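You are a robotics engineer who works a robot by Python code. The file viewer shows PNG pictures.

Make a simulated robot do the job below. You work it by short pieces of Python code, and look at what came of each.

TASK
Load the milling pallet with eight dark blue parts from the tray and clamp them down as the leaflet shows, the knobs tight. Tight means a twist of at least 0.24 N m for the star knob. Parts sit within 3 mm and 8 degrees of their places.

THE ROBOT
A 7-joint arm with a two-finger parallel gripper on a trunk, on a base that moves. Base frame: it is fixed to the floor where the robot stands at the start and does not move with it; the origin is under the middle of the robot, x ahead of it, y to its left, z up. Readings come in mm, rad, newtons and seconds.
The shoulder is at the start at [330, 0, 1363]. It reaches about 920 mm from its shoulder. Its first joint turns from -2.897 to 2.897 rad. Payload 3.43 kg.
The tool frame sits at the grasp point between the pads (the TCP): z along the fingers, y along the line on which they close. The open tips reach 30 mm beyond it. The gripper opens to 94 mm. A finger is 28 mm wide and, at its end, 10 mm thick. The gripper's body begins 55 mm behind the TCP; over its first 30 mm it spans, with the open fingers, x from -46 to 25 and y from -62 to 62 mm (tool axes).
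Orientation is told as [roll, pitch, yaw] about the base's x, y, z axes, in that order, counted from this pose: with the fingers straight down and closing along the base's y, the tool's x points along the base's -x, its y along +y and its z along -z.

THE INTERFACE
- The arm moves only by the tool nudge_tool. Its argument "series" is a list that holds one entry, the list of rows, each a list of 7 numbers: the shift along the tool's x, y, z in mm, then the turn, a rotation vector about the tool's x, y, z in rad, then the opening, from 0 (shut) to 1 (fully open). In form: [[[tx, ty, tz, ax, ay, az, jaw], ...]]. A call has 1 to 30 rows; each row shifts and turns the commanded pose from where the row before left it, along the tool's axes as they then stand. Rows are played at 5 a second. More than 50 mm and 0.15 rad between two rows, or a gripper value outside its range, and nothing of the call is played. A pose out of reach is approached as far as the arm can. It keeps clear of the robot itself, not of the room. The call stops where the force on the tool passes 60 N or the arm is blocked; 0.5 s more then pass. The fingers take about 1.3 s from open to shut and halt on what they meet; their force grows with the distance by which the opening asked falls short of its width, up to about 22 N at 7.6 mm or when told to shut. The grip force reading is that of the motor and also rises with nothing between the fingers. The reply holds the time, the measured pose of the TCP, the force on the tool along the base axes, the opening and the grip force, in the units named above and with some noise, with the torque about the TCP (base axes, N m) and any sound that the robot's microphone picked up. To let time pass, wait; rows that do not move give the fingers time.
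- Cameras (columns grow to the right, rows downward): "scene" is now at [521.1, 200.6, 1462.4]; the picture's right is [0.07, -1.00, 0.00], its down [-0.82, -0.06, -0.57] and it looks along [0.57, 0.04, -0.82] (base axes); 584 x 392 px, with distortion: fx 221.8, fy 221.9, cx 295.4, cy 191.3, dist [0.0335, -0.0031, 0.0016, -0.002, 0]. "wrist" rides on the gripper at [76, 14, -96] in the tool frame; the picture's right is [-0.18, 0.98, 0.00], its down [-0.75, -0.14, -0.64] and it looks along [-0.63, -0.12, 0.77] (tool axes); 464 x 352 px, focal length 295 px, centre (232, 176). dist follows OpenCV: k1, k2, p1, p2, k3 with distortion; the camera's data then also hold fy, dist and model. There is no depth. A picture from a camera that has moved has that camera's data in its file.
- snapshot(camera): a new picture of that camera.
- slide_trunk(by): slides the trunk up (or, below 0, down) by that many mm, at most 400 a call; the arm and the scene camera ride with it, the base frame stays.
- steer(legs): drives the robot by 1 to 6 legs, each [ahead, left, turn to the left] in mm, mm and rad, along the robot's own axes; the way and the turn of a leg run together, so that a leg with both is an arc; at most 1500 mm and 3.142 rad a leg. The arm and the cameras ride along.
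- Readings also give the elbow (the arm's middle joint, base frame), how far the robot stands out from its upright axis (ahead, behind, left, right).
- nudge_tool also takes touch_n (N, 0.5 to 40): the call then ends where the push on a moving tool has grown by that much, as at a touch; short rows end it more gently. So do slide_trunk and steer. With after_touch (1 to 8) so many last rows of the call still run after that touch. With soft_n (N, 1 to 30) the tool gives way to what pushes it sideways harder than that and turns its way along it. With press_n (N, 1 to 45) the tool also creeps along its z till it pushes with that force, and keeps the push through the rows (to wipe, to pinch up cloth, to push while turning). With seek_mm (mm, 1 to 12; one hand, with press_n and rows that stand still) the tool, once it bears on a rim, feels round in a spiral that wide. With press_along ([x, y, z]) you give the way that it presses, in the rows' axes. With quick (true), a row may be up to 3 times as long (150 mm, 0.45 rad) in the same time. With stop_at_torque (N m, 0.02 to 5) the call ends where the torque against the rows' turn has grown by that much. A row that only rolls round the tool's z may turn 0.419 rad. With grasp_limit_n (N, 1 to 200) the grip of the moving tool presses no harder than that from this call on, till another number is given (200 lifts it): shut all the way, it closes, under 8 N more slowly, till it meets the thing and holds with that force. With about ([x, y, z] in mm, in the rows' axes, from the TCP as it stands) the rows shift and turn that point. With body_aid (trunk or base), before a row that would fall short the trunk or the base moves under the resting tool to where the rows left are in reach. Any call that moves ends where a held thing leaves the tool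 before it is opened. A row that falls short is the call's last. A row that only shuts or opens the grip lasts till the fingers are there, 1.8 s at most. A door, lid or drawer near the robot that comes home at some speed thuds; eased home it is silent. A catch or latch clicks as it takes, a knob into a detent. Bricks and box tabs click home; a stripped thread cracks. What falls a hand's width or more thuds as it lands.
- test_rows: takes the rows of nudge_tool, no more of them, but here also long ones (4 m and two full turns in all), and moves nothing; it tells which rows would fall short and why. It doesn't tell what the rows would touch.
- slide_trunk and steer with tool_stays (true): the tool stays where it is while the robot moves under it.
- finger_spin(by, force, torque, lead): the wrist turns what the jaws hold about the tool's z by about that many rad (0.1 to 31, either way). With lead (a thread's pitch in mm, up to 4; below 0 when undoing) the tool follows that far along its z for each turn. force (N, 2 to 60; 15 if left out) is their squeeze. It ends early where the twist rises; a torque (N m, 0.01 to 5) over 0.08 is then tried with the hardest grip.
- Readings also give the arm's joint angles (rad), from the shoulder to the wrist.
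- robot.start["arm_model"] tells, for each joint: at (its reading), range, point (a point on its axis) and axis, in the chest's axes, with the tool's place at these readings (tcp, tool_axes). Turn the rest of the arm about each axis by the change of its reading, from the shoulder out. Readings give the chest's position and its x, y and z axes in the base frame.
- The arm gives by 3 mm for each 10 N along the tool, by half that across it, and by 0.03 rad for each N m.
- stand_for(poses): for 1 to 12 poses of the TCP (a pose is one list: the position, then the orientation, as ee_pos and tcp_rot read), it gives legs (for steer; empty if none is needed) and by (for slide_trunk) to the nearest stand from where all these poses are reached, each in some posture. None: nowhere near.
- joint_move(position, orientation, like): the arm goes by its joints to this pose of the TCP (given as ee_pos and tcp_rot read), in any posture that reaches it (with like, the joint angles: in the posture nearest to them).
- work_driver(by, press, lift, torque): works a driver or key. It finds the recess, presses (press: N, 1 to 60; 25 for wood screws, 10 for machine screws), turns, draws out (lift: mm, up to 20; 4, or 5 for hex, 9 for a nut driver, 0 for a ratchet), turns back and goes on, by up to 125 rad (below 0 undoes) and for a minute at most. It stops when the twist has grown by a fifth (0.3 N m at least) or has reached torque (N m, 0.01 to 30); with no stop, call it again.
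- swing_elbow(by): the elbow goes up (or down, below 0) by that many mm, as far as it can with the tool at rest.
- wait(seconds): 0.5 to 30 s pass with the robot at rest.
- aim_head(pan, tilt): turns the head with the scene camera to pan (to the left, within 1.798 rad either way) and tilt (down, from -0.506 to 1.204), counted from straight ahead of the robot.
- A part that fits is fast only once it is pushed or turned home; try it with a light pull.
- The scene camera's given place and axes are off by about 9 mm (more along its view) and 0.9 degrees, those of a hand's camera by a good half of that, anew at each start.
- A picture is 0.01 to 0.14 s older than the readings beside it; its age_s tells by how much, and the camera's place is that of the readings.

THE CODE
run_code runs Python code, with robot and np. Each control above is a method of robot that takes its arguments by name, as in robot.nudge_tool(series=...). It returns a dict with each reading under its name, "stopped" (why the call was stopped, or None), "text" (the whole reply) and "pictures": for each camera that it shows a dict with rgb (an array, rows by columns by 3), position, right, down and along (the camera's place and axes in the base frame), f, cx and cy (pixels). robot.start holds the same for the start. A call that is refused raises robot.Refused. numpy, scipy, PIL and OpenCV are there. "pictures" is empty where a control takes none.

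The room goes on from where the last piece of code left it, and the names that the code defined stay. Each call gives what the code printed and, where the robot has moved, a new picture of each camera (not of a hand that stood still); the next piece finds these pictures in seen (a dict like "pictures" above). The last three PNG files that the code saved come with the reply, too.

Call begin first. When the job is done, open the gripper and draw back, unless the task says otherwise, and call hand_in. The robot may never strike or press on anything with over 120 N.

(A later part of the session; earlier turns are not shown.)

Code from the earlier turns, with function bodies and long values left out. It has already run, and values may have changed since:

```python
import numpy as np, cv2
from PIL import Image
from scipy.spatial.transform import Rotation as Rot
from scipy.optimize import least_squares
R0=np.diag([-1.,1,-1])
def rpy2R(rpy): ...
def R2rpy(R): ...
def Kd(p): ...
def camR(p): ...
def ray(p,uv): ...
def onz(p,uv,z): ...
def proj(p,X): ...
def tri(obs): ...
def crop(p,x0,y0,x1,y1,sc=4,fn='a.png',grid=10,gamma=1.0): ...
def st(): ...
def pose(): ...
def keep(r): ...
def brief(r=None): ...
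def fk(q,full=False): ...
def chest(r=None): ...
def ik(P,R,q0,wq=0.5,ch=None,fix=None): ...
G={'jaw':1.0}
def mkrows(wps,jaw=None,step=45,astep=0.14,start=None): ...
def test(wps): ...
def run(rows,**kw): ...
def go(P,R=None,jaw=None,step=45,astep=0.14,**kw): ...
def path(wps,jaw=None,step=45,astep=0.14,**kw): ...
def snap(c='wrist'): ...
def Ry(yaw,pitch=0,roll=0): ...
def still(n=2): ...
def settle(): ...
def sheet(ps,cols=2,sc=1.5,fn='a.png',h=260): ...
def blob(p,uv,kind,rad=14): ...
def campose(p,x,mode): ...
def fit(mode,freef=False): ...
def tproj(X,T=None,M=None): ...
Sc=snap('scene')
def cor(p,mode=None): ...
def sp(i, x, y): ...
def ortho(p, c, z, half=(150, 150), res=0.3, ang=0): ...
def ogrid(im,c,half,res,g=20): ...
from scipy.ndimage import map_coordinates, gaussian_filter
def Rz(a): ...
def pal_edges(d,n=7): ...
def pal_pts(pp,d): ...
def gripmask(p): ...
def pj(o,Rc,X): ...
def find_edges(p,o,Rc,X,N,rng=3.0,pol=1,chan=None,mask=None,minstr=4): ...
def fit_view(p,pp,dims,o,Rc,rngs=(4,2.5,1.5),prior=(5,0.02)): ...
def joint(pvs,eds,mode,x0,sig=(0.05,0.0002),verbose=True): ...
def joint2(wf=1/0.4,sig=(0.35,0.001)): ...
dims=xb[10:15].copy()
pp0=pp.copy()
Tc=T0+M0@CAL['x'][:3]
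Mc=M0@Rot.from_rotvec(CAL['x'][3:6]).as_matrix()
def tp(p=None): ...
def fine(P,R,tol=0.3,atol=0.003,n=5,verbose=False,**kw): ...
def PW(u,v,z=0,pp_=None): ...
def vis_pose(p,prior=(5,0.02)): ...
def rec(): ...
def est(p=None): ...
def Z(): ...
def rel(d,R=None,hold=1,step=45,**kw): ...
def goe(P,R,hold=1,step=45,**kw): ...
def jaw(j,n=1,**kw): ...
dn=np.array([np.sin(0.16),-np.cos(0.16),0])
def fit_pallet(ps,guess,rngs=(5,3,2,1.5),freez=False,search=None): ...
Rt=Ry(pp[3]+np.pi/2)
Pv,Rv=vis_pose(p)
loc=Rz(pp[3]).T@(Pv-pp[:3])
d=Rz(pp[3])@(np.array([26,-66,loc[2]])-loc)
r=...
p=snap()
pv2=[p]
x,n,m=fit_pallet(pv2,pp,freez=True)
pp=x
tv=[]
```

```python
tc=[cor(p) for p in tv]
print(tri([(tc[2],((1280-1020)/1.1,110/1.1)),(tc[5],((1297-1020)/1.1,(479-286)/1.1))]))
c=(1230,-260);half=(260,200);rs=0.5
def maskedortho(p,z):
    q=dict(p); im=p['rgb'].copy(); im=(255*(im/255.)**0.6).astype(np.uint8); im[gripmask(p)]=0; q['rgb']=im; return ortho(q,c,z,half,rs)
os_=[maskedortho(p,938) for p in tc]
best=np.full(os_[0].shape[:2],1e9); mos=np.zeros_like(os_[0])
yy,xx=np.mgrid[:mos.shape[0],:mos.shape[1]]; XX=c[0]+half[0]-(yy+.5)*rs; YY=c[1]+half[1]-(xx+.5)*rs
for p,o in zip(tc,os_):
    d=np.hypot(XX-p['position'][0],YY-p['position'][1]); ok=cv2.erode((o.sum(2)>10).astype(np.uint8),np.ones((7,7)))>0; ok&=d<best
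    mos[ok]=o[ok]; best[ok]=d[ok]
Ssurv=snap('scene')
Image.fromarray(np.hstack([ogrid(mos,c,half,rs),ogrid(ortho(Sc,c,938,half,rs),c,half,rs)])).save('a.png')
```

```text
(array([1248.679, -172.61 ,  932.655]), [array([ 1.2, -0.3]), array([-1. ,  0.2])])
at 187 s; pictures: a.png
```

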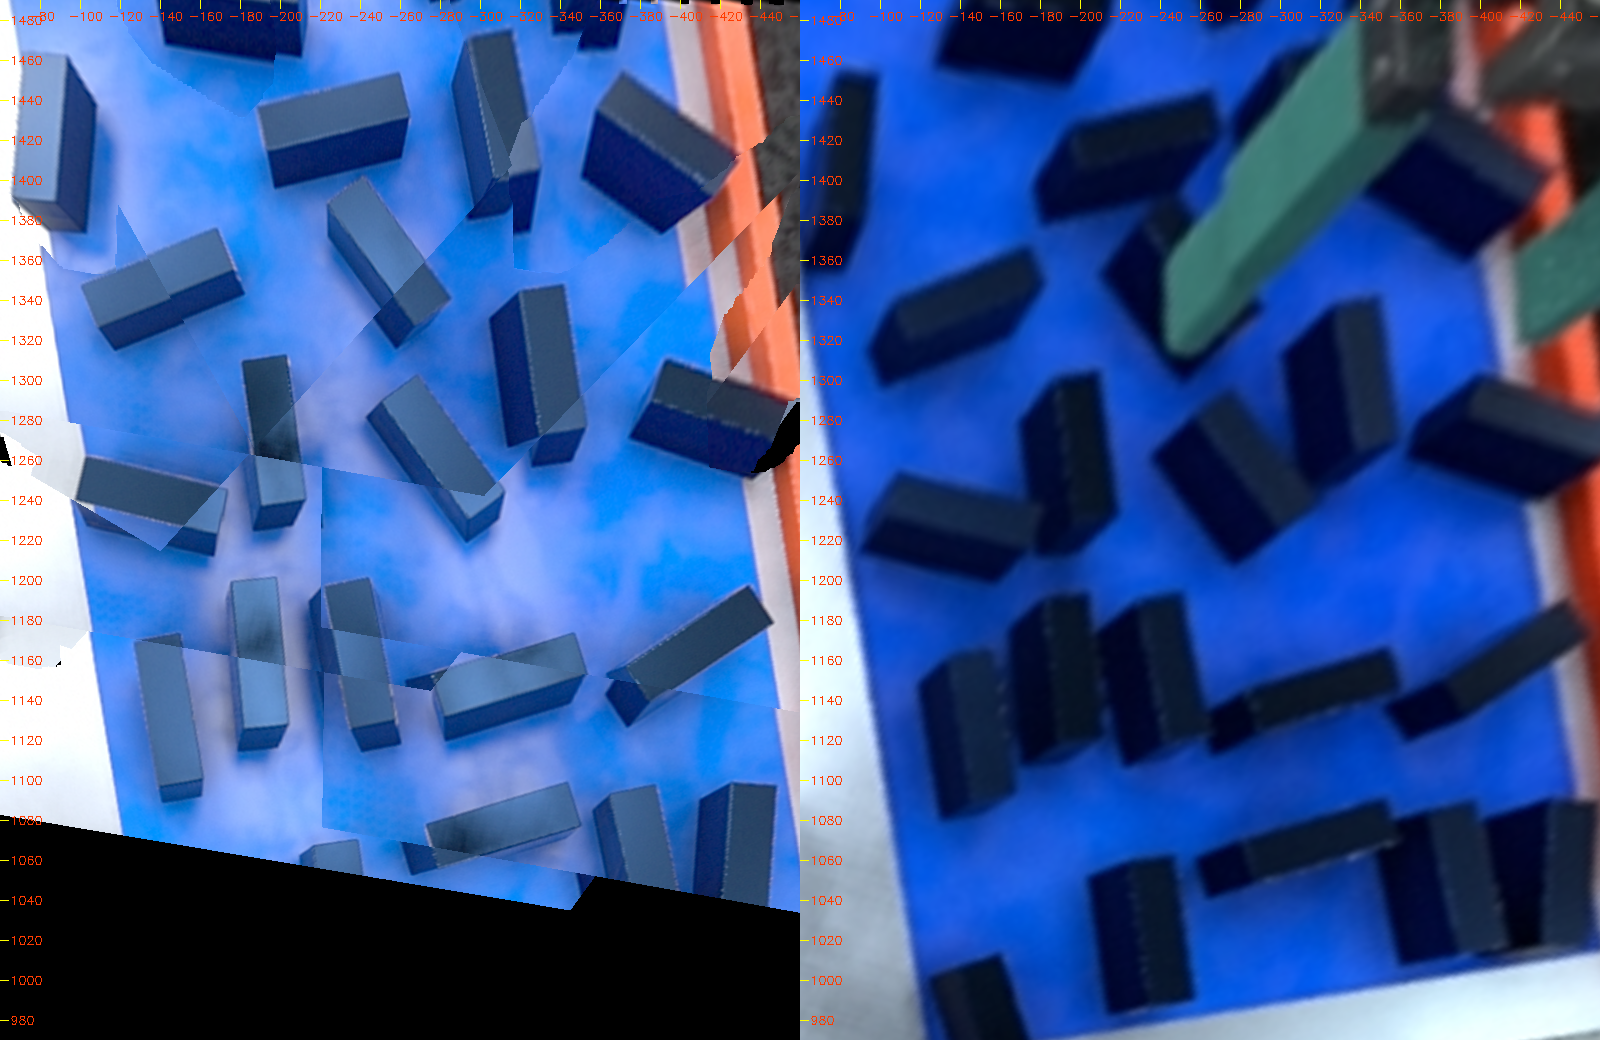

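```python
import itertools
def box_edges(b,bd,o,n=(9,3,4),mode='sil'):
    # b: x,y,ztop,ang ; bd: L,W,H. returns local unit coords, tangent axis, outward local dir
    Rr=Rz(b[3]); cen=np.array([b[0],b[1],b[2]-bd[2]/2]); ol=Rr.T@(o-cen); h=np.array(bd)/2; out=[]
    for ax in range(3):
        a1,a2=[k for k in range(3) if k!=ax]
        for s1,s2 in itertools.product((-1,1),(-1,1)):
            v1=ol[a1]*s1>h[a1]; v2=ol[a2]*s2>h[a2]
            if v1!=v2:
                for t in np.linspace(-.78,.78,n[ax]):
                    c_=np.zeros(3); c_[ax]=t;c_[a1]=s1;c_[a2]=s2; out.append((*c_,ax))
    return np.array(out)
def box_pts(b,bd,E):
    Rr=Rz(b[3]); cen=np.array([b[0],b[1],b[2]-bd[2]/2])
    return (E[:,:3]*np.array(bd)/2)@Rr.T+cen, Rr.T[E[:,3].astype(int)], cen
def find_sil(p,X,Tn,cen,g,m,rng,pol=1,minstr=10,o=None,Rc=None):
    o=p['position'] if o is None else o; Rc=camR(p) if Rc is None else Rc
    u=pj(o,Rc,X); t=pj(o,Rc,X+Tn)-u; t/=np.linalg.norm(t,axis=1)[:,None]; n=np.c_[-t[:,1],t[:,0]]
    n*=np.sign(((u-pj(o,Rc,cen))*n).sum(1))[:,None]
    ss=np.arange(-rng-.5,rng+.51,.25); out=[]
    for i in range(len(X)):
        if not(4<u[i,0]<459 and 4<u[i,1]<346) or m[int(u[i,1]),int(u[i,0])]: continue
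        pts=u[i]+ss[:,None,None]*n[i]+np.arange(-1,2)[None,:,None]*t[i]
        pr=map_coordinates(g,[pts[...,1],pts[...,0]],order=3,mode='nearest',prefilter=False).mean(1)
        dg=(pr[4:]-pr[:-4]); dg=dg*pol if pol else np.abs(dg); k=np.argmax(dg)
        if k in(0,len(dg)-1) or dg[k]<minstr: continue
        off=ss[k+2]+.25*.5*(dg[k-1]-dg[k+1])/(dg[k-1]-2*dg[k]+dg[k+1]-1e-9); out.append((i,u[i]+off*n[i],n[i]))
    if not out: return np.zeros(0,int),np.zeros((0,2)),np.zeros((0,2))
    return np.array([a[0] for a in out]),np.array([a[1] for a in out]),np.array([a[2] for a in out])
def fit_box(qs,b,bd,free=(0,1,3),rngs=(7,4,2.5,2),chan=2):
    x=np.r_[b,bd].astype(float); free=list(free)
    gs=[(gaussian_filter(q['rgb'][...,chan].astype(float),0.5),gripmask(q)) for q in qs]
    for rg in rngs:
        D=[]
        for q,(g,m) in zip(qs,gs):
            E=box_edges(x[:4],x[4:],q['position']); X,Tn,cen=box_pts(x[:4],x[4:],E); I,U,N=find_sil(q,X,Tn,cen,g,m,rg)
            if len(I): D.append((q,E[I],U,N))
        def f(y):
            z=x.copy(); z[free]=y
            return np.concatenate([((pj(q['position'],camR(q),box_pts(z[:4],z[4:],E)[0])-U)*N).sum(1) for q,E,U,N in D])
        so=least_squares(f,x[free],loss='cauchy',f_scale=0.6,x_scale='jac'); x[free]=so.x
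    return x,len(so.fun),np.median(np.abs(so.fun))
def draw_box(im,q,b,bd,sc=1,col=(255,255,0)):
    C=np.array(list(itertools.product((-1,1),repeat=3)),float); X=box_pts(b,bd,np.c_[C,np.zeros(8)])[0]; u=(proj(q,X)+.5)*sc-.5
    for i in range(8):
        for j in range(i):
            if np.abs(C[i]-C[j]).sum()==2: cv2.line(im,tuple((u[i]*16).astype(int).tolist()),tuple((u[j]*16).astype(int).tolist()),col,1,cv2.LINE_AA,4)
parts={'A':(1243,-135,77),'B':(1350,-138,-68),'C':(1275,-197,6),'D':(1137,-145,9),'E':(1164,-191,4),'F':(1164,-241,11),'G':(1267,-281,37),'H':(1365,-254,37),'I':(1311,-337,8),'J':(1153,-316,-73),'K':(1427,-81,-5),'M':(1434,-227,-76)}
PB={}
for k,(x_,y_,a_) in parts.items():
    x,n,m=fit_box(tc,[x_,y_,938,np.radians(a_)],[74,23,32],free=range(7),rngs=(5,4,3,2)); PB[k]=x; print(k,x,n,round(m,2))
```

```text
A [1242.074 -135.573  938.654    1.337   73.832   22.414   34.916] 122 0.29
B [1351.647 -138.478  938.391   -1.186   73.656   23.045   33.459] 134 0.29
C [1274.991 -196.866  938.191    0.134   73.003   23.07    36.135] 113 0.34
D [1134.961 -144.391  938.724    0.169   73.932   23.322   33.772] 63 0.15
E [1163.262 -189.941  939.033    0.09    72.811   23.432   35.411] 67 0.18
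F [1163.617 -239.475  938.747    0.189   73.547   22.735   35.693] 82 0.27
G [1267.642 -281.322  937.835    0.636   73.13    23.537   33.14 ] 136 0.32
H [1364.797 -254.706  937.791    0.634   72.837   23.615   32.281] 151 0.34
I [1311.626 -336.768  937.       0.145   71.927   23.369   33.593] 120 0.29
J [1152.714 -314.373  938.796   -1.275   74.309   22.255   35.222] 90 0.26
K [1427.287  -79.173  937.755   -0.079   73.477   22.835   33.681] 84 0.19
M [1433.673 -226.886  938.797   -1.329   73.268   22.839   33.233] 140 0.34
at 187 s; pictures: none, as the robot has not moved
```

```python
BD=np.array([73.5,23,34.5]); ZT=938.5; OFF=22.0; DEP=16.0
def wrap(a): return (a+np.pi)%(2*np.pi)-np.pi
def yaw_of(R): return np.arctan2(-R[1,0],-R[0,0])
def estcam(p):
    # picture with the camera placed by the averaged readings
    P,R=est(p); q=dict(cor(p)); Rc=R@Mc; q.update(position=P+R@Tc,right=Rc[:,0],down=Rc[:,1],along=Rc[:,2],P=P,R=R); return q
CY={'y':0.0}
def gopath(wps,hold=1,**kw):
    # wps: (P,yaw); yaw is unwrapped so that joint 7 stays in range
    P,R=est(); y=yaw_of(R); 
    if y<-2.2: y+=2*np.pi
    out=[]
    for Pn,yn in wps:
        Pn=np.array(Pn,float); n=int(abs(yn-y)//2.0)+1
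        for i in range(1,n+1): out.append((P+(Pn-P)*i/n,Ry(y+(yn-y)*i/n)))
        P,y=Pn,yn
    rows=mkrows(out,start=est())+[Z()]*hold
    for i in range(0,len(rows),30):
        t=robot.test_rows(series=[rows[i:i+30]])['text']
        if 'every' not in t: raise RuntimeError(t)
        r=run(rows[i:i+30],**kw)
        if r.get('stopped'): raise RuntimeError(r['stopped'])
    return r
def hover_part(k,yaw=None):
    b=PB[k][:4].copy(); b[2]=ZT
    if yaw is None: yaw=b[3] if b[3]>-0.5 else b[3]+np.pi
    xt=Ry(yaw)[:,0]; Pg=np.r_[b[:2],0]+OFF*xt
    P,_=est(); G['jaw']=0.8
    gopath([((P[0],P[1],max(P[2],1040)),yaw_of(pose()[1])),((Pg[0],Pg[1],1040),yaw),((Pg[0],Pg[1],ZT+52),yaw)],hold=2)
    q=estcam(snap()); x,n,m=fit_box([q],b,BD,rngs=(6,4,2.5,2)); b=x[:4]
    im=cv2.resize(q['rgb'][:270],None,fx=2,fy=2,interpolation=cv2.INTER_CUBIC); draw_box(im,q,b,BD,2)
    yaw2=yaw+wrap(2*(b[3]-yaw))/2; Pg=np.r_[b[:2],0]+OFF*Ry(yaw2)[:,0]
    print('part',k,b,n,round(m,2),'corr',Pg[:2]-q['P'][:2],yaw2-yaw_of(q['R']))
    return dict(q=q,b=b,yaw=yaw2,Pg=Pg,im=im,n=n,m=m)
def grasp_part(h):
    q=h['q']; G['jaw']=0.39
    Pg=h['Pg'].copy(); Pg[2]=q['P'][2]
    run(mkrows([(Pg,Ry(h['yaw']))],start=(q['P'],q['R']))+[Z()]*2)
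    dz=(ZT-DEP+30)-Pg[2]
    r=rel([0,0,dz],hold=0,step=10,touch_n=4)
    if r.get('stopped'): raise RuntimeError('touch on the way down')
    h['pre']=estcam(snap())
    jaw(0.0); still(2); h['w']=st()['width']; h['Pgrasp']=est()[0]; print('grip',st()['width'],st()['grip_force'],st()['wrist_force'],h['Pgrasp'])
    rel([0,0,20],step=10,hold=0); rel([0,0,70],hold=3); h['held']=snap(); brief()
h=hover_part('A'); Image.fromarray(h['im']).save('a.png')
```

```text
part A [1244.183 -134.1    938.5      1.337] 32 0.32 corr [1.983 1.344] 0.003181966464829822
at 190 s; pictures: scene, wrist, a.png
```

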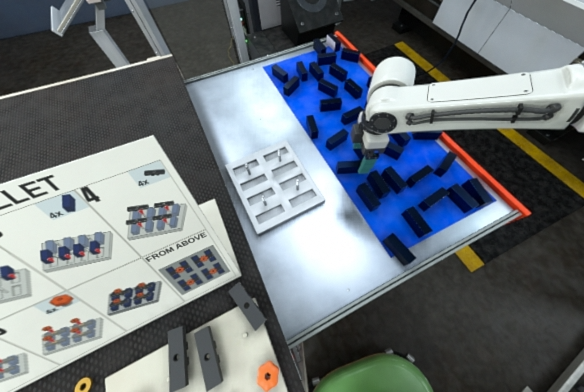

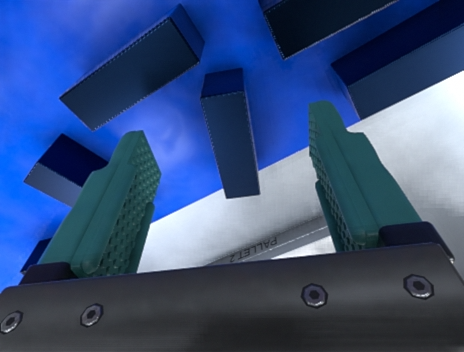

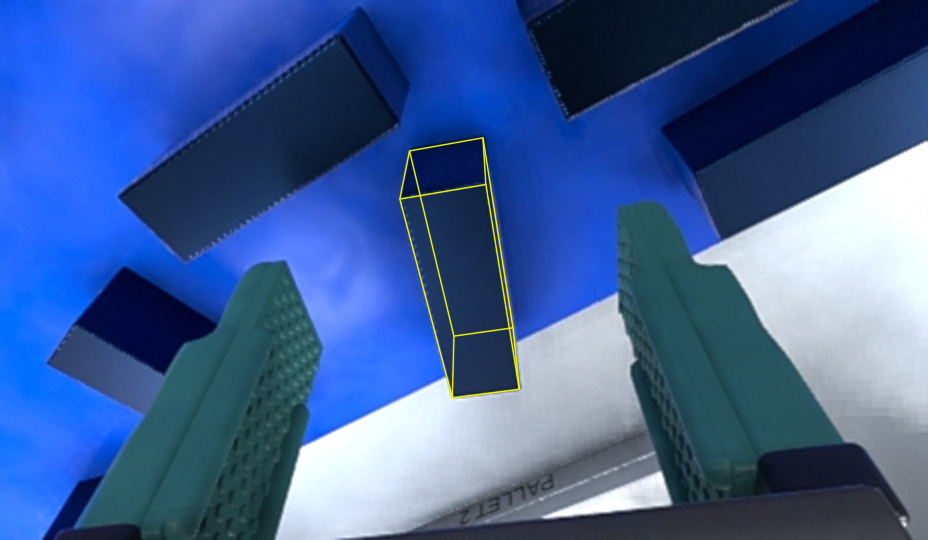

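```python
grasp_part(h)
sheet([h['pre'],h['held']],fn='a.png',sc=1.7)
```

```text
grip 23.7 21.7 [0.7, 0.3, 0.0] [1239.099 -155.887  949.551]
t 195.8 pos [1237.4, -154.0, 1040.5] rot [-0.001, 0.001, 1.345] F [-0.4, 0.0, -1.6] T [-0.06, -0.01, -0.01] w 23.7 g 22.4 q [1.028, 1.471, -1.906, 1.929, 1.351, -1.299, -0.389] elb [972.2, -353.2, 1344.2]
at 196 s; pictures: scene, wrist, a.png
```

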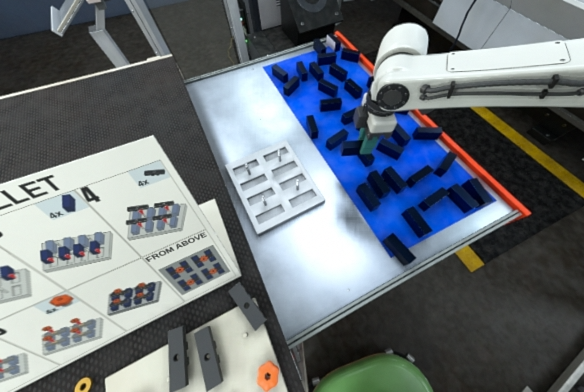

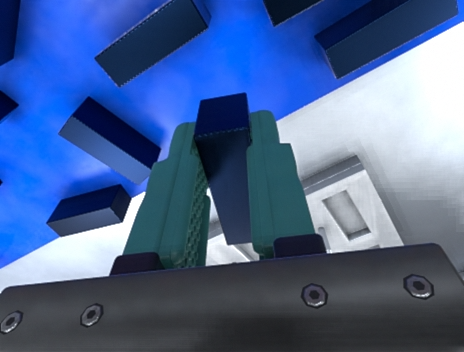

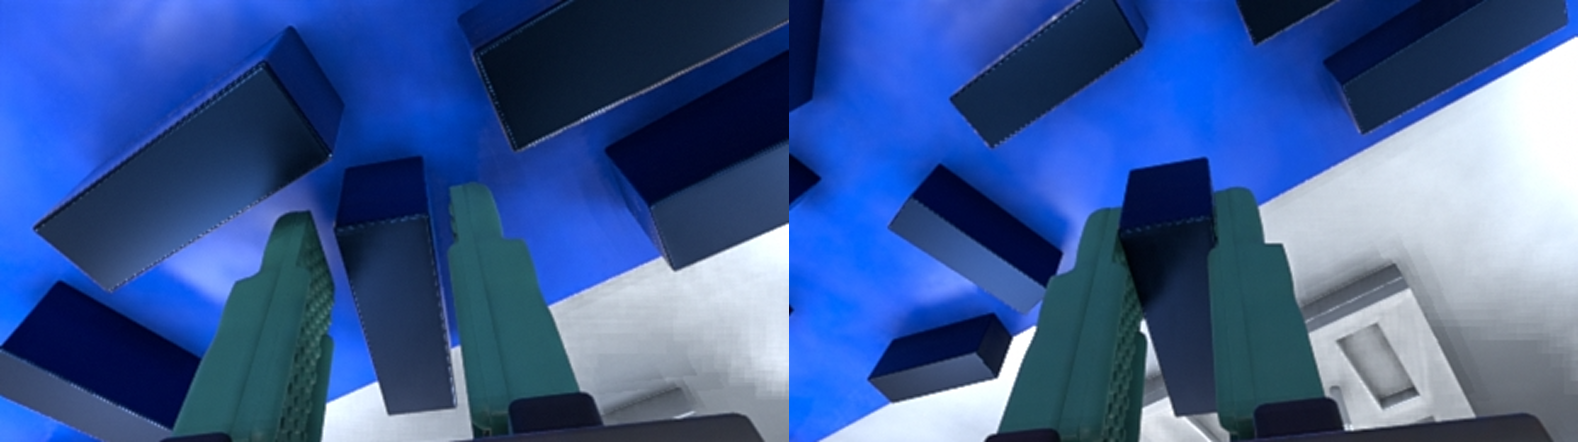

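```python
def handcam(p):
    p=p.get('raw',p); Rc=R0@Mc
    return dict(rgb=p['rgb'],position=R0@Tc,right=Rc[:,0],down=Rc[:,1],along=Rc[:,2],f=295.1,cx=231.5,cy=175.5)
UC=[-85.8,-25.9,25.9,85.8]; VC=49.9; PD=9.0
placed=[]
def hullmask(q,X,m,grow=3):
    u=proj(q,np.array(X,float)); u=np.clip(u,-2000,2000); mm=np.zeros(m.shape,np.uint8); cv2.fillConvexPoly(mm,cv2.convexHull(u.astype(np.int32)),1)
    if grow: mm=cv2.dilate(mm,np.ones((2*grow+1,)*2))
    m|=mm>0
CUBE=np.array(list(itertools.product((-1,1),repeat=3)),float)
def occl(q,held=None):
    m=gripmask(q).copy()
    for u in(-55.8,55.8):
        for v in(-VC,VC): hullmask(q,[PW(u+3.5*a,v+3.5*b,26+26*c) for a,b,c in CUBE],m,2)
    for (u,v) in placed: hullmask(q,[PW(u+12*a,v+37*b,13+13*c) for a,b,c in CUBE],m,3)
    if held is not None: hullmask(handcam(q),held,m,3)
    return m
def localize(p,held=None,sp=1.0,sa=0.002,rngs=(4,2.5,1.5),extra=None):
    # pose of the tool in the frame in which the pallet stands at pp
    q=estcam(p); o,Rc=q['position'],camR(q); m=occl(q,held); X,N=pal_pts(pp,dims); x=np.zeros(6)
    cp=lambda x:(o+x[:3],Rot.from_rotvec(x[3:]).as_matrix()@Rc)
    for rg in rngs:
        I,U,Nn=find_edges(q,*cp(x),X,N,rg,mask=m)
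        def f(x):
            r_=((pj(*cp(x),X[I])-U)*Nn).sum(1) if len(I) else np.zeros(0)
            return np.r_[np.sign(r_)*np.sqrt(np.log1p((r_/.4)**2))*0.7,x[:3]/sp,x[3:]/sa]
        so=least_squares(f,x,x_scale=[1,1,1,.005,.005,.005]); x=so.x
    o2,R2=cp(x); R=R2@Mc.T; P=o2-R@Tc
    e=((pj(o2,R2,X[I])-U)*Nn).sum(1)
    q2=dict(q); q2.update(position=o2,right=R2[:,0],down=R2[:,1],along=R2[:,2],P=P,R=R,U=U,n=len(I),m=np.median(np.abs(e)) if len(I) else 9,dx=P-q['P'],da=x[3:])
    return q2
def inhand(p,b0=None):
    qh=handcam(p); b=np.array([OFF,0,-(30-DEP),0.]) if b0 is None else b0
    x,n,m=fit_box([qh],b,BD,free=(0,1,2,3),rngs=(5,3,2)); return x[:4],n,m
def show(q,hb=None,sc=3,fn='a.png'):
    im=cv2.resize(q['rgb'][:270],None,fx=sc,fy=sc,interpolation=cv2.INTER_CUBIC)
    for u in q.get('U',[]): cv2.circle(im,tuple(((u+.5)*sc).astype(int).tolist()),1,(255,0,0),-1)
    if hb is not None: draw_box(im,handcam(q),hb,BD,sc)
    if fn: Image.fromarray(im).save(fn)
    return im
u,v=UC[3],VC
yawP=pp[3]+np.pi/2
gopath([(PW(u,v-OFF,118),yawP)],hold=3); p=snap()
hb,n,m=inhand(p); print('in hand',hb,n,m)
held=box_pts(hb,BD,np.c_[CUBE,np.zeros(8)])[0]
q=localize(p,held); print(Rz(pp[3]).T@(q['P']-pp[:3]),yaw_of(q['R'])-yawP,q['n'],q['m'],q['dx'],q['da']); show(q,hb);
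```

```text
in hand [ 21.806  -0.049 -12.325   0.009] 6 0.007053849124435385
[ 86.505  27.159 116.811] -0.00367127301395187 57 0.10713218633450333 [-1.04  -0.053 -0.793] [-0.     0.001 -0.002]
at 198 s; pictures: scene, wrist, a.png
```

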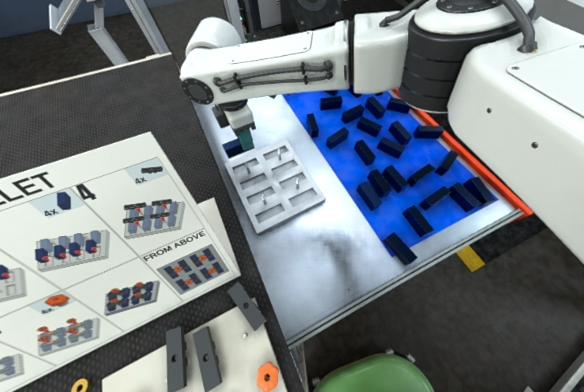

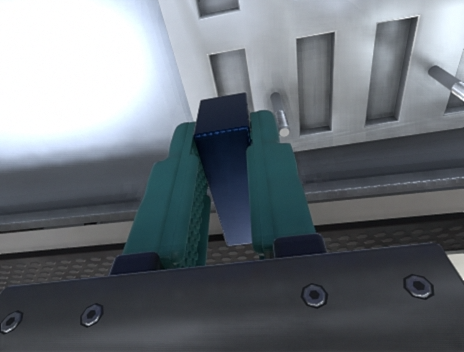

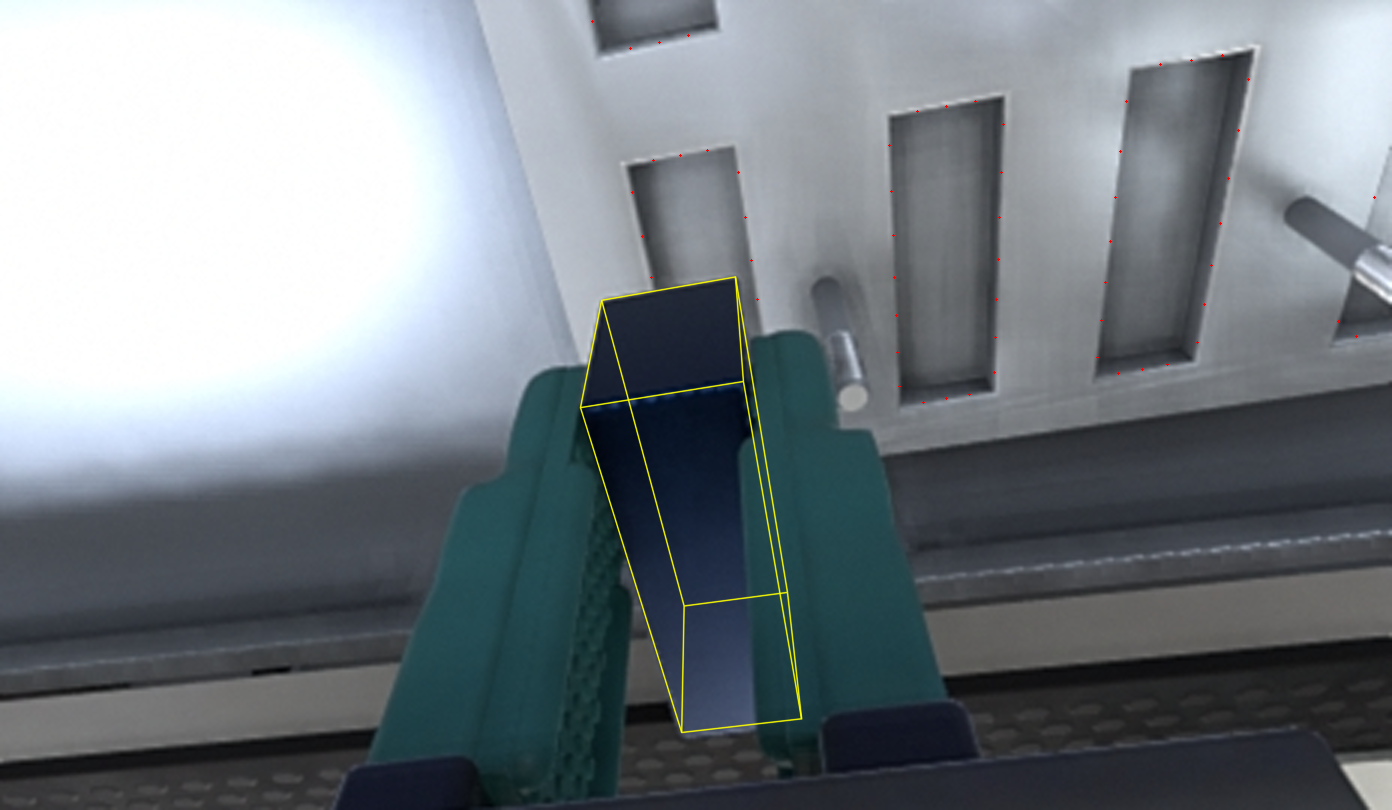

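```python
def inhand(p,zt):
    qh=handcam(p); x,n,m=fit_box([qh],np.array([OFF,0,zt,0.]),BD,free=(0,1),rngs=(5,3,2)); return x[:4],n,m
hb,n,m=inhand(p,-11.8); print(hb,n,m)
def aim(q,u,v,hb,clear,hold=2,**kw):
    yawP=pp[3]+np.pi/2
    T=PW(u-(-hb[1]),v-hb[0],BD[2]-hb[2]+clear)
    r=run(mkrows([(T,Ry(yawP))],start=(q['P'],q['R']),step=30)+[Z()]*hold,**kw); return T
def err_of(q,u,v,hb):
    # where the held part's bottom centre lies from the pocket's centre, in pallet axes
    c=q['P']+q['R']@R0.T@np.array([hb[0],hb[1],hb[2]-BD[2]])
    return Rz(pp[3]).T@(c-PW(u,v,0)), wrap(yaw_of(q['R'])-pp[3]-np.pi/2)
aim(q,u,v,hb,8); q=localize(snap(),held); print(err_of(q,u,v,hb),q['n'],q['m'],q['dx'],q['da']); show(q,hb); brief()
```

```text
[ 21.584  -0.264 -11.8     0.   ] 6 0.08078112514210023
(array([ 0.452, -0.927,  8.624]), np.float64(-0.005554109921334316)) 48 0.1980832544239933 [-0.966 -0.063  0.132] [ 0.     0.001 -0.002]
t 199.1 pos [1339.5, 139.9, 979.4] rot [-0.001, -0.002, 1.768] F [0.0, -0.9, -1.8] T [-0.02, 0.0, 0.0] w 23.7 g 21.5 q [0.218, 1.318, -1.803, 1.267, 1.391, -1.276, -0.656] elb [1111.7, -94.0, 1288.2]
at 199 s; pictures: scene, wrist, a.png
```

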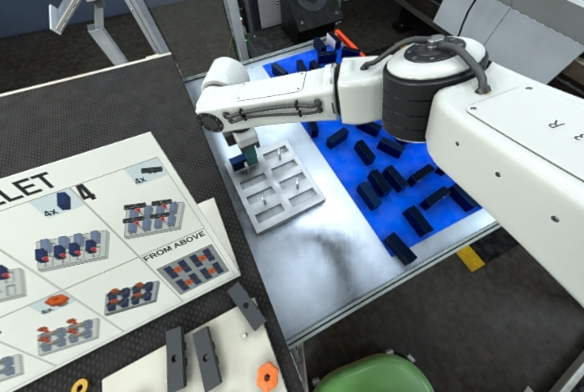

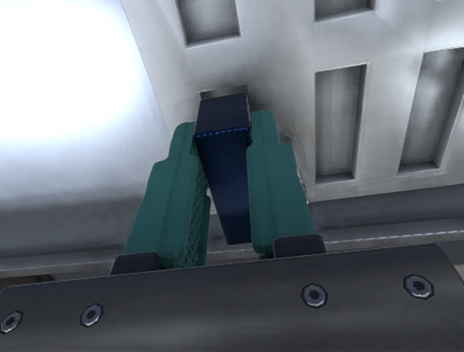

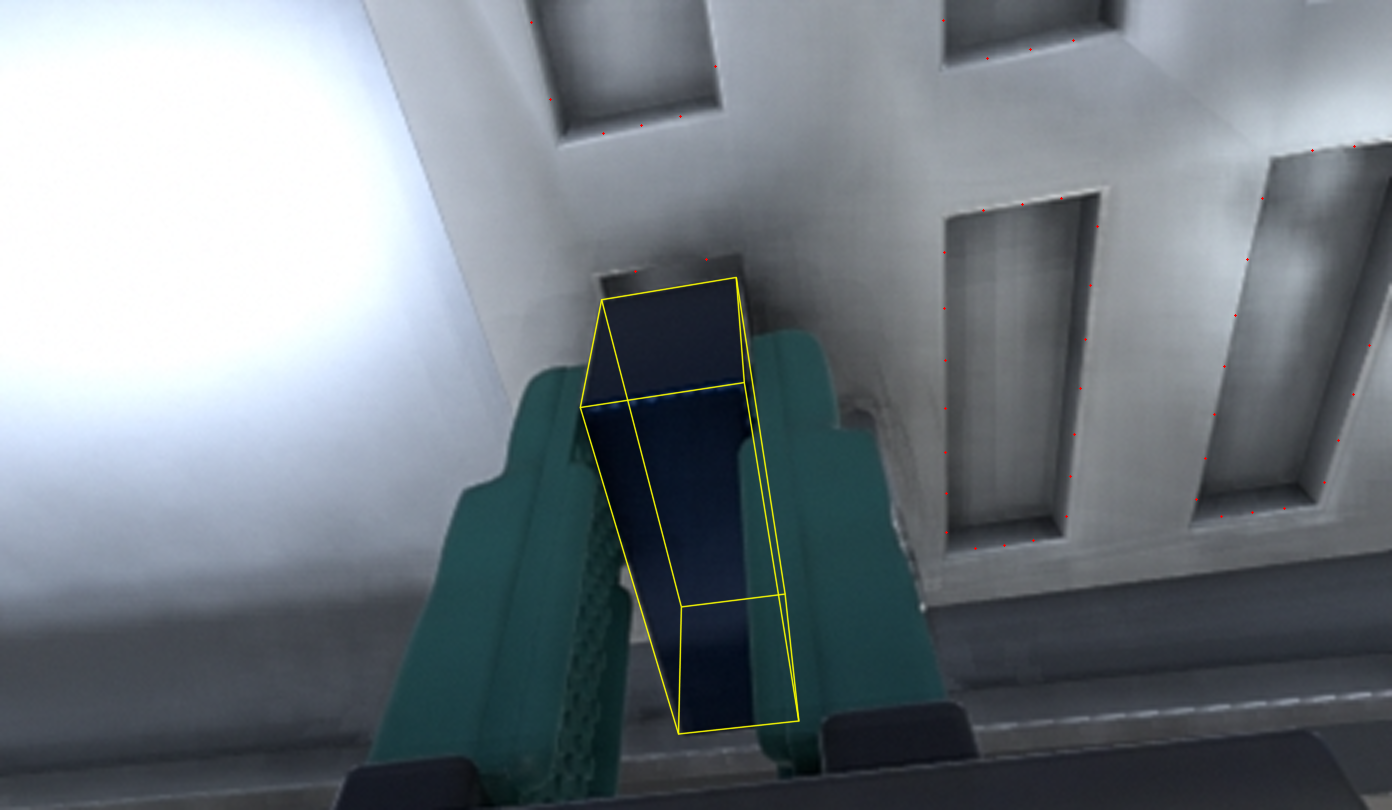

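```python
aim(q,u,v,hb,4); q=localize(snap(),held); e,ea=err_of(q,u,v,hb); print(e,ea,q['n'],q['m'])
if max(abs(e[:2]))>0.45 or abs(ea)>0.004:
    aim(q,u,v,hb,4); q=localize(snap(),held); e,ea=err_of(q,u,v,hb); print(e,ea,q['n'],q['m'])
r=rel([0,0,-18],hold=0,step=2,touch_n=3); brief()
q=localize(snap(),held); print(err_of(q,u,v,hb),q['n'],q['m']); show(q,hb);
```

```text
[0.238 0.261 4.636] 0.003897073258154471 46 0.25234778907369704
STOPPED: stopped in row 5: the force on the tool changed by as much as was asked; the commanded pose now lies on the row's line, as far along as the tool got
t 201.3 pos [1338.8, 142.0, 970.5] rot [-0.002, 0.0, 1.775] F [0.6, -0.9, -0.6] T [-0.05, 0.01, 0.03] w 23.7 g 21.9 q [0.204, 1.304, -1.805, 1.239, 1.386, -1.269, -0.675] elb [1105.6, -90.8, 1281.1]
(array([ 0.9  ,  0.548, -0.092]), np.float64(0.0019372946376083888)) 44 0.2766571693842893
at 201 s; pictures: scene, wrist, a.png
```

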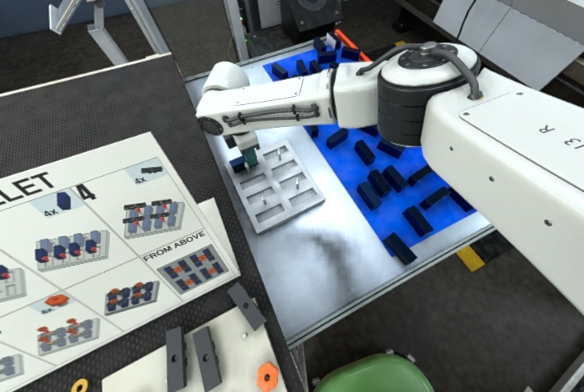

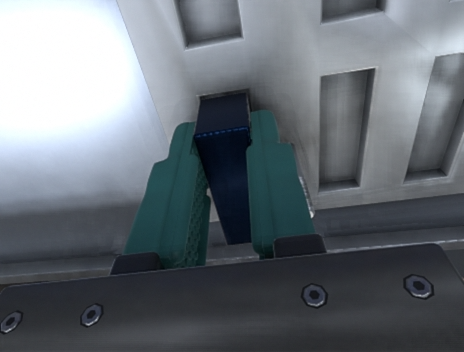

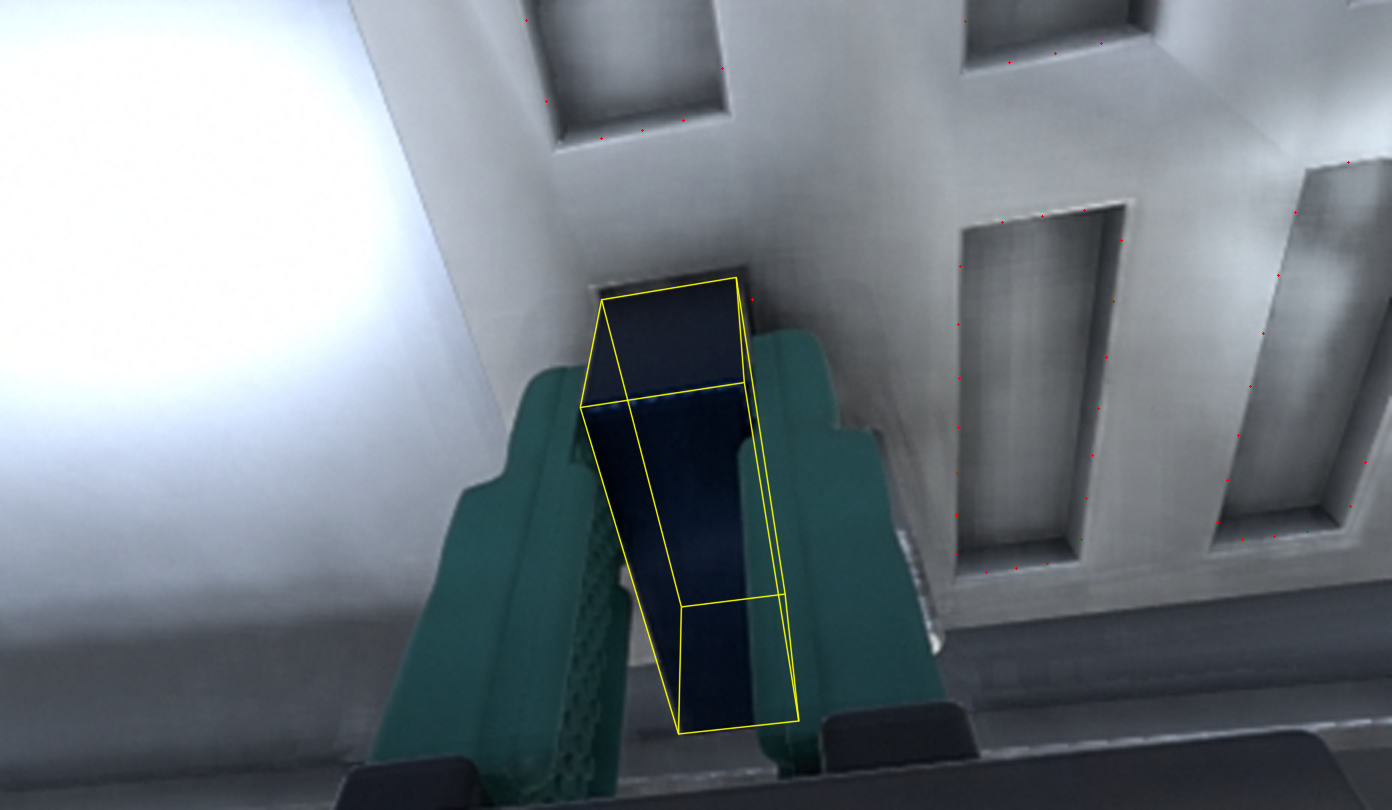

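```python
def dloc(du,dv,dz=0): return Rz(pp[3])@np.array([du,dv,dz],float)
e,ea=err_of(q,u,v,hb)
rel(dloc(-e[0],-e[1]-0.3,2),hold=2); q=localize(snap(),held); print(err_of(q,u,v,hb),q['n'],q['m'])
r=rel([0,0,-16],hold=0,step=2,touch_n=3); brief()
q=localize(snap(),held); print(err_of(q,u,v,hb),q['n'],q['m']); show(q,hb);
```

```text
(array([ 0.197, -0.193,  1.611]), np.float64(0.002976173815690597)) 44 0.21054268393601328
STOPPED: stopped in row 7: the force on the tool changed by as much as was asked; the commanded pose now lies on the row's line, as far along as the tool got
t 204.0 pos [1338.9, 141.4, 961.4] rot [-0.002, 0.0, 1.775] F [-1.3, -0.8, -0.6] T [-0.03, 0.0, 0.02] w 23.7 g 21.6 q [0.199, 1.288, -1.805, 1.222, 1.374, -1.26, -0.682] elb [1106.2, -90.5, 1276.7]
(array([ 0.607,  0.153, -8.652]), np.float64(0.0031919030884948185)) 40 0.2452276796091793
at 204 s; pictures: scene, wrist, a.png
```

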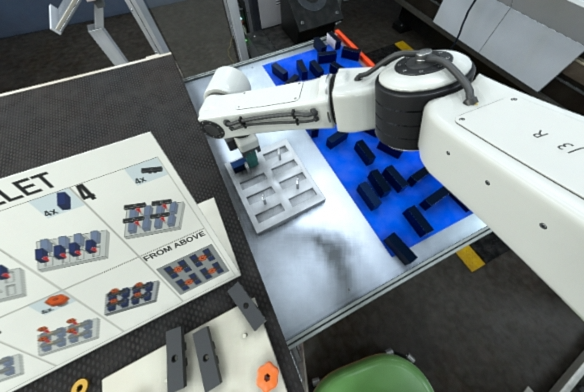

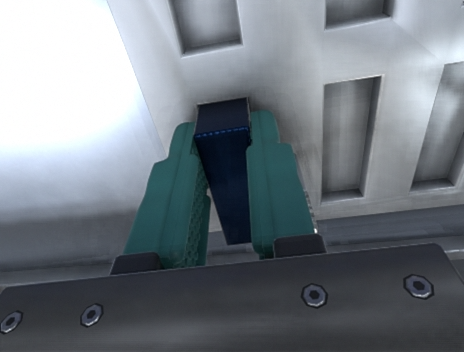

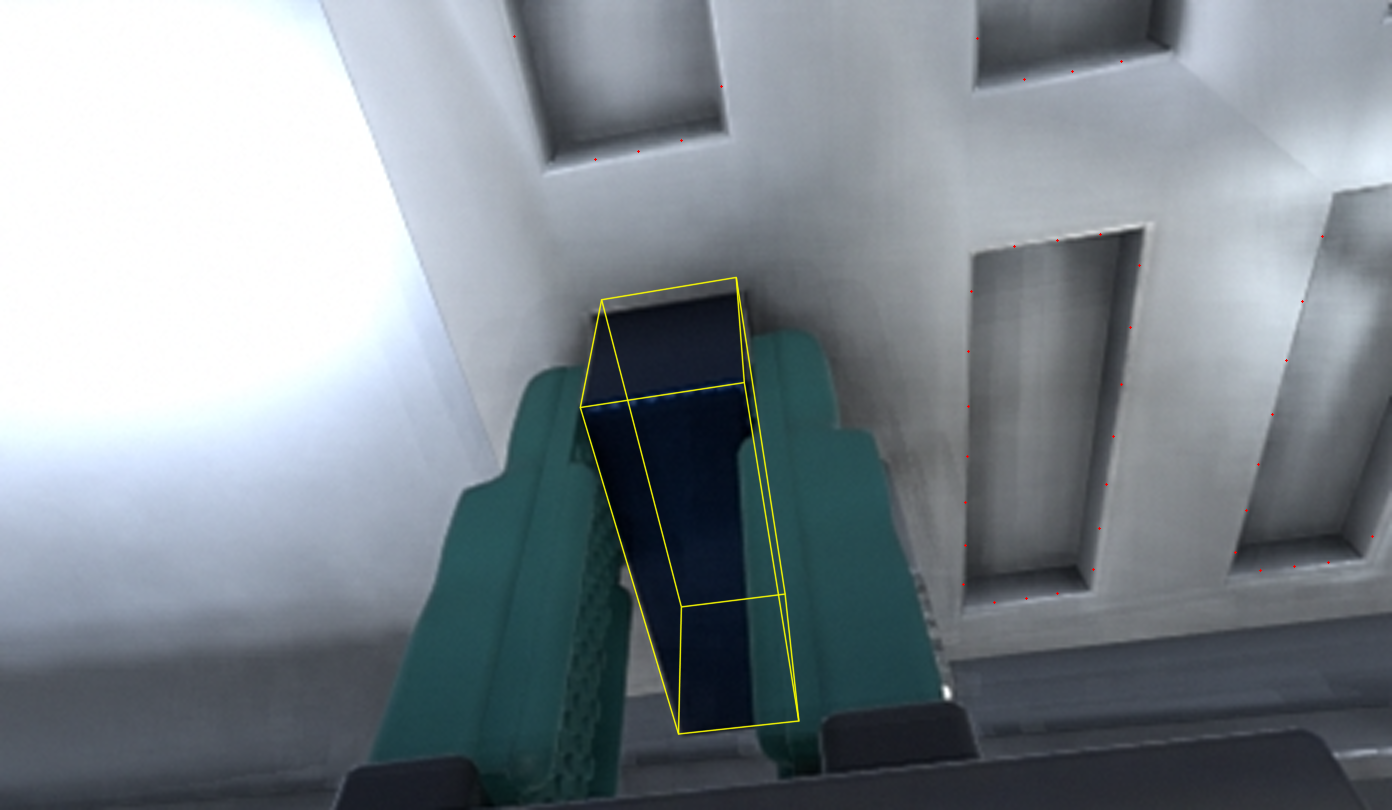

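```python
def release_part():
    jaw(0.35); still(1); rel([0,0,25],step=12,hold=0); rel([0,0,55],hold=1)
release_part(); placed.append((u,v)); p=snap(); show(p,fn='a.png',sc=2)
h=hover_part('B'); Image.fromarray(h['im']).save('b.png')
```

```text
part B [1352.848 -139.137  938.5     -1.186] 32 0.37 corr [-0.635 -0.563] 0.002082469505514384
at 210 s; pictures: scene, wrist, a.png, b.png
```

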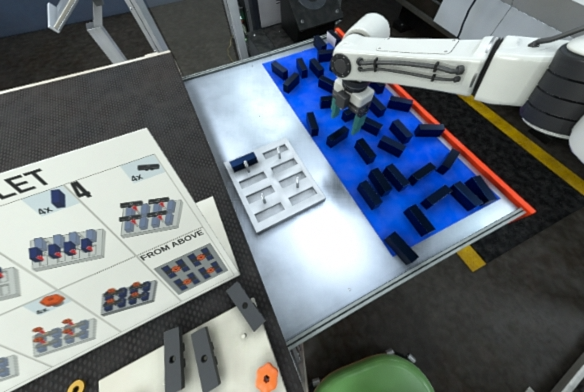

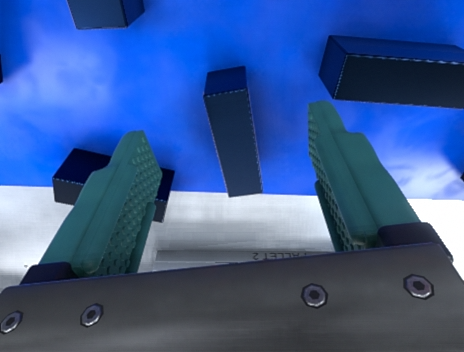

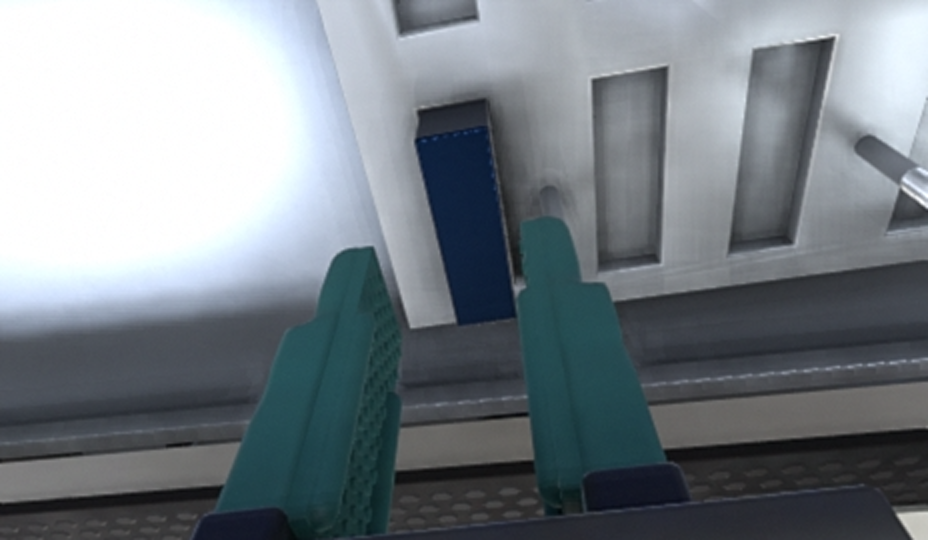

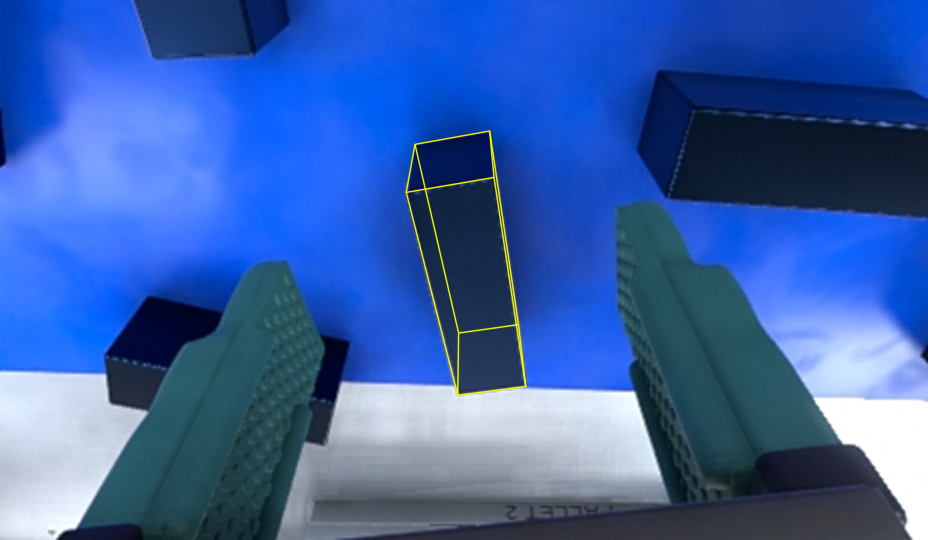

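```python
def place_part(h,u,v,bias=(-0.3,-0.3)):
    yawP=pp[3]+np.pi/2
    gopath([(PW(u,v-OFF,118),yawP)],hold=3); p=snap()
    zt=0.6*(ZT-h['Pgrasp'][2]-0.5)+0.4*(-12.3)
    hb,n,m=inhand(p,zt); print('in hand',hb,n,round(m,2))
    if n<3 or abs(hb[0]-OFF)>2.5 or abs(hb[1])>1.0: show(p,hb); raise RuntimeError('odd in-hand pose')
    held=box_pts(hb,BD,np.c_[CUBE,np.zeros(8)])[0]
    q=localize(p,held); print(' high',err_of(q,u,v,hb)[0],q['n'],round(q['m'],2),q['dx'])
    aim(q,u+bias[0],v+bias[1],hb,7)
    tries=[(0,0),(0,0),(0,-0.7),(0,0.8),(-0.7,0),(0.7,0)]
    for k,t in enumerate(tries):
        for it in range(3):
            q=localize(snap(),held); e,ea=err_of(q,u+bias[0]+t[0],v+bias[1]+t[1],hb); print(' low',e,round(ea,4),q['n'],round(q['m'],2),q['dx'])
            if (max(abs(e[:2]))<0.45 and abs(ea)<0.005 and e[2]>0.7) or it==2: break
            aim(q,u+bias[0]+t[0],v+bias[1]+t[1],hb,3.5)
        r=rel([0,0,-e[2]-13],hold=0,step=2,touch_n=3)
        q=localize(snap(),held); e,ea=err_of(q,u,v,hb); print(' end',e,round(ea,4),q['n'],round(q['m'],2),st()['wrist_force'])
        h['end']=q; h['hb']=hb
        if e[2]<-7: return True
        rel([0,0,-e[2]+3],hold=1)
    return False
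def finish(h,u,v):
    release_part(); placed.append((u,v)); h['after']=snap()
grasp_part(h); u,v=UC[2],VC
ok=place_part(h,u,v); print(ok)
if ok: finish(h,u,v)
show(h['end'],h['hb'],sc=2);
```

```text
grip 23.5 21.7 [-0.1, 1.1, 0.0] [1360.117 -159.762  954.371]
t 215.9 pos [1360.1, -158.0, 1042.2] rot [0.004, 0.0, 1.953] F [0.5, 0.4, -1.3] T [0.01, -0.02, 0.02] w 23.5 g 21.7 q [0.757, 1.426, -1.726, 1.403, 1.452, -1.396, -1.281] elb [1042.5, -280.7, 1311.4]
in hand [ 21.008   0.295 -14.743   0.   ] 7 0.1
 high [-3.795 -2.766 71.737] 54 0.13 [-0.428 -0.67   0.241]
 low [-0.03   0.225  4.948] 0.0014 47 0.31 [ 0.65  -0.636 -0.256]
STOPPED: stopped in row 4: the force on the tool changed by as much as was asked; the commanded pose now lies on the row's line, as far along as the tool got
 end [0.786 0.255 2.099] 0.0014 49 0.32 [1.2, -0.5, -1.3]
 low [0.531 1.055 3.708] 0.0012 46 0.3 [-0.217 -0.052 -0.095]
 low [ 0.739 -0.084  3.01 ] 0.0024 45 0.28 [0.238 0.275 0.885]
 low [-0.211 -0.324  3.697] -0.0088 47 0.26 [-0.892  0.098 -0.424]
STOPPED: stopped in row 8: the force on the tool changed by as much as was asked; the commanded pose now lies on the row's line, as far along as the tool got
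 end [ 0.268 -0.684 -6.885] -0.0084 43 0.37 [0.0, 0.5, -1.3]
 low [0.126 0.537 3.215] -0.0088 47 0.28 [ 0.558 -0.07  -0.583]
 low [ 0.441 -0.188  3.064] 0.0009 46 0.29 [-1.132 -0.18  -0.172]
STOPPED: stopped in row 3: the force on the tool changed by as much as was asked; the commanded pose now lies on the row's line, as far along as the tool got
 end [ 0.274 -1.299  1.312] 0.0001 45 0.32 [-0.6, -0.5, -2.1]
 low [ 1.252 -2.015  3.355] 0.0008 47 0.3 [-0.562 -0.188 -0.424]
 low [-0.325  0.109  3.647] 0.0005 47 0.25 [-0.191 -0.517  0.516]
STOPPED: stopped in row 3: the force on the tool changed by as much as was asked; the commanded pose now lies on the row's line, as far along as the tool got
 end [-1.096  0.23   2.735] 0.0008 47 0.25 [0.5, -1.8, -1.1]
 low [-0.056  0.682  2.9  ] 0.001 48 0.3 [-0.313  0.12   0.516]
 low [0.427 0.629 4.113] 0.0015 47 0.29 [-0.426 -0.637 -0.175]
 low [-0.036 -0.142  2.369] 0.0005 46 0.29 [-0.498 -0.233  0.052]
STOPPED: stopped in row 3: the force on the tool changed by as much as was asked; the commanded pose now lies on the row's line, as far along as the tool got
 end [-1.174 -0.727  2.004] 0.0 48 0.31 [0.6, 0.7, -1.2]
 low [-2.261 -0.042  3.563] 0.0006 49 0.34 [0.363 0.225 0.146]
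 low [ 0.239 -0.062  3.664] 0.0011 48 0.28 [-0.364  0.021  0.623]
STOPPED: stopped in row 3: the force on the tool changed by as much as was asked; the commanded pose now lies on the row's line, as far along as the tool got
 end [ 0.266 -0.512  1.314] -0.0005 47 0.31 [-0.3, -1.3, -2.1]
False
at 235 s; pictures: scene, wrist, a.png
```

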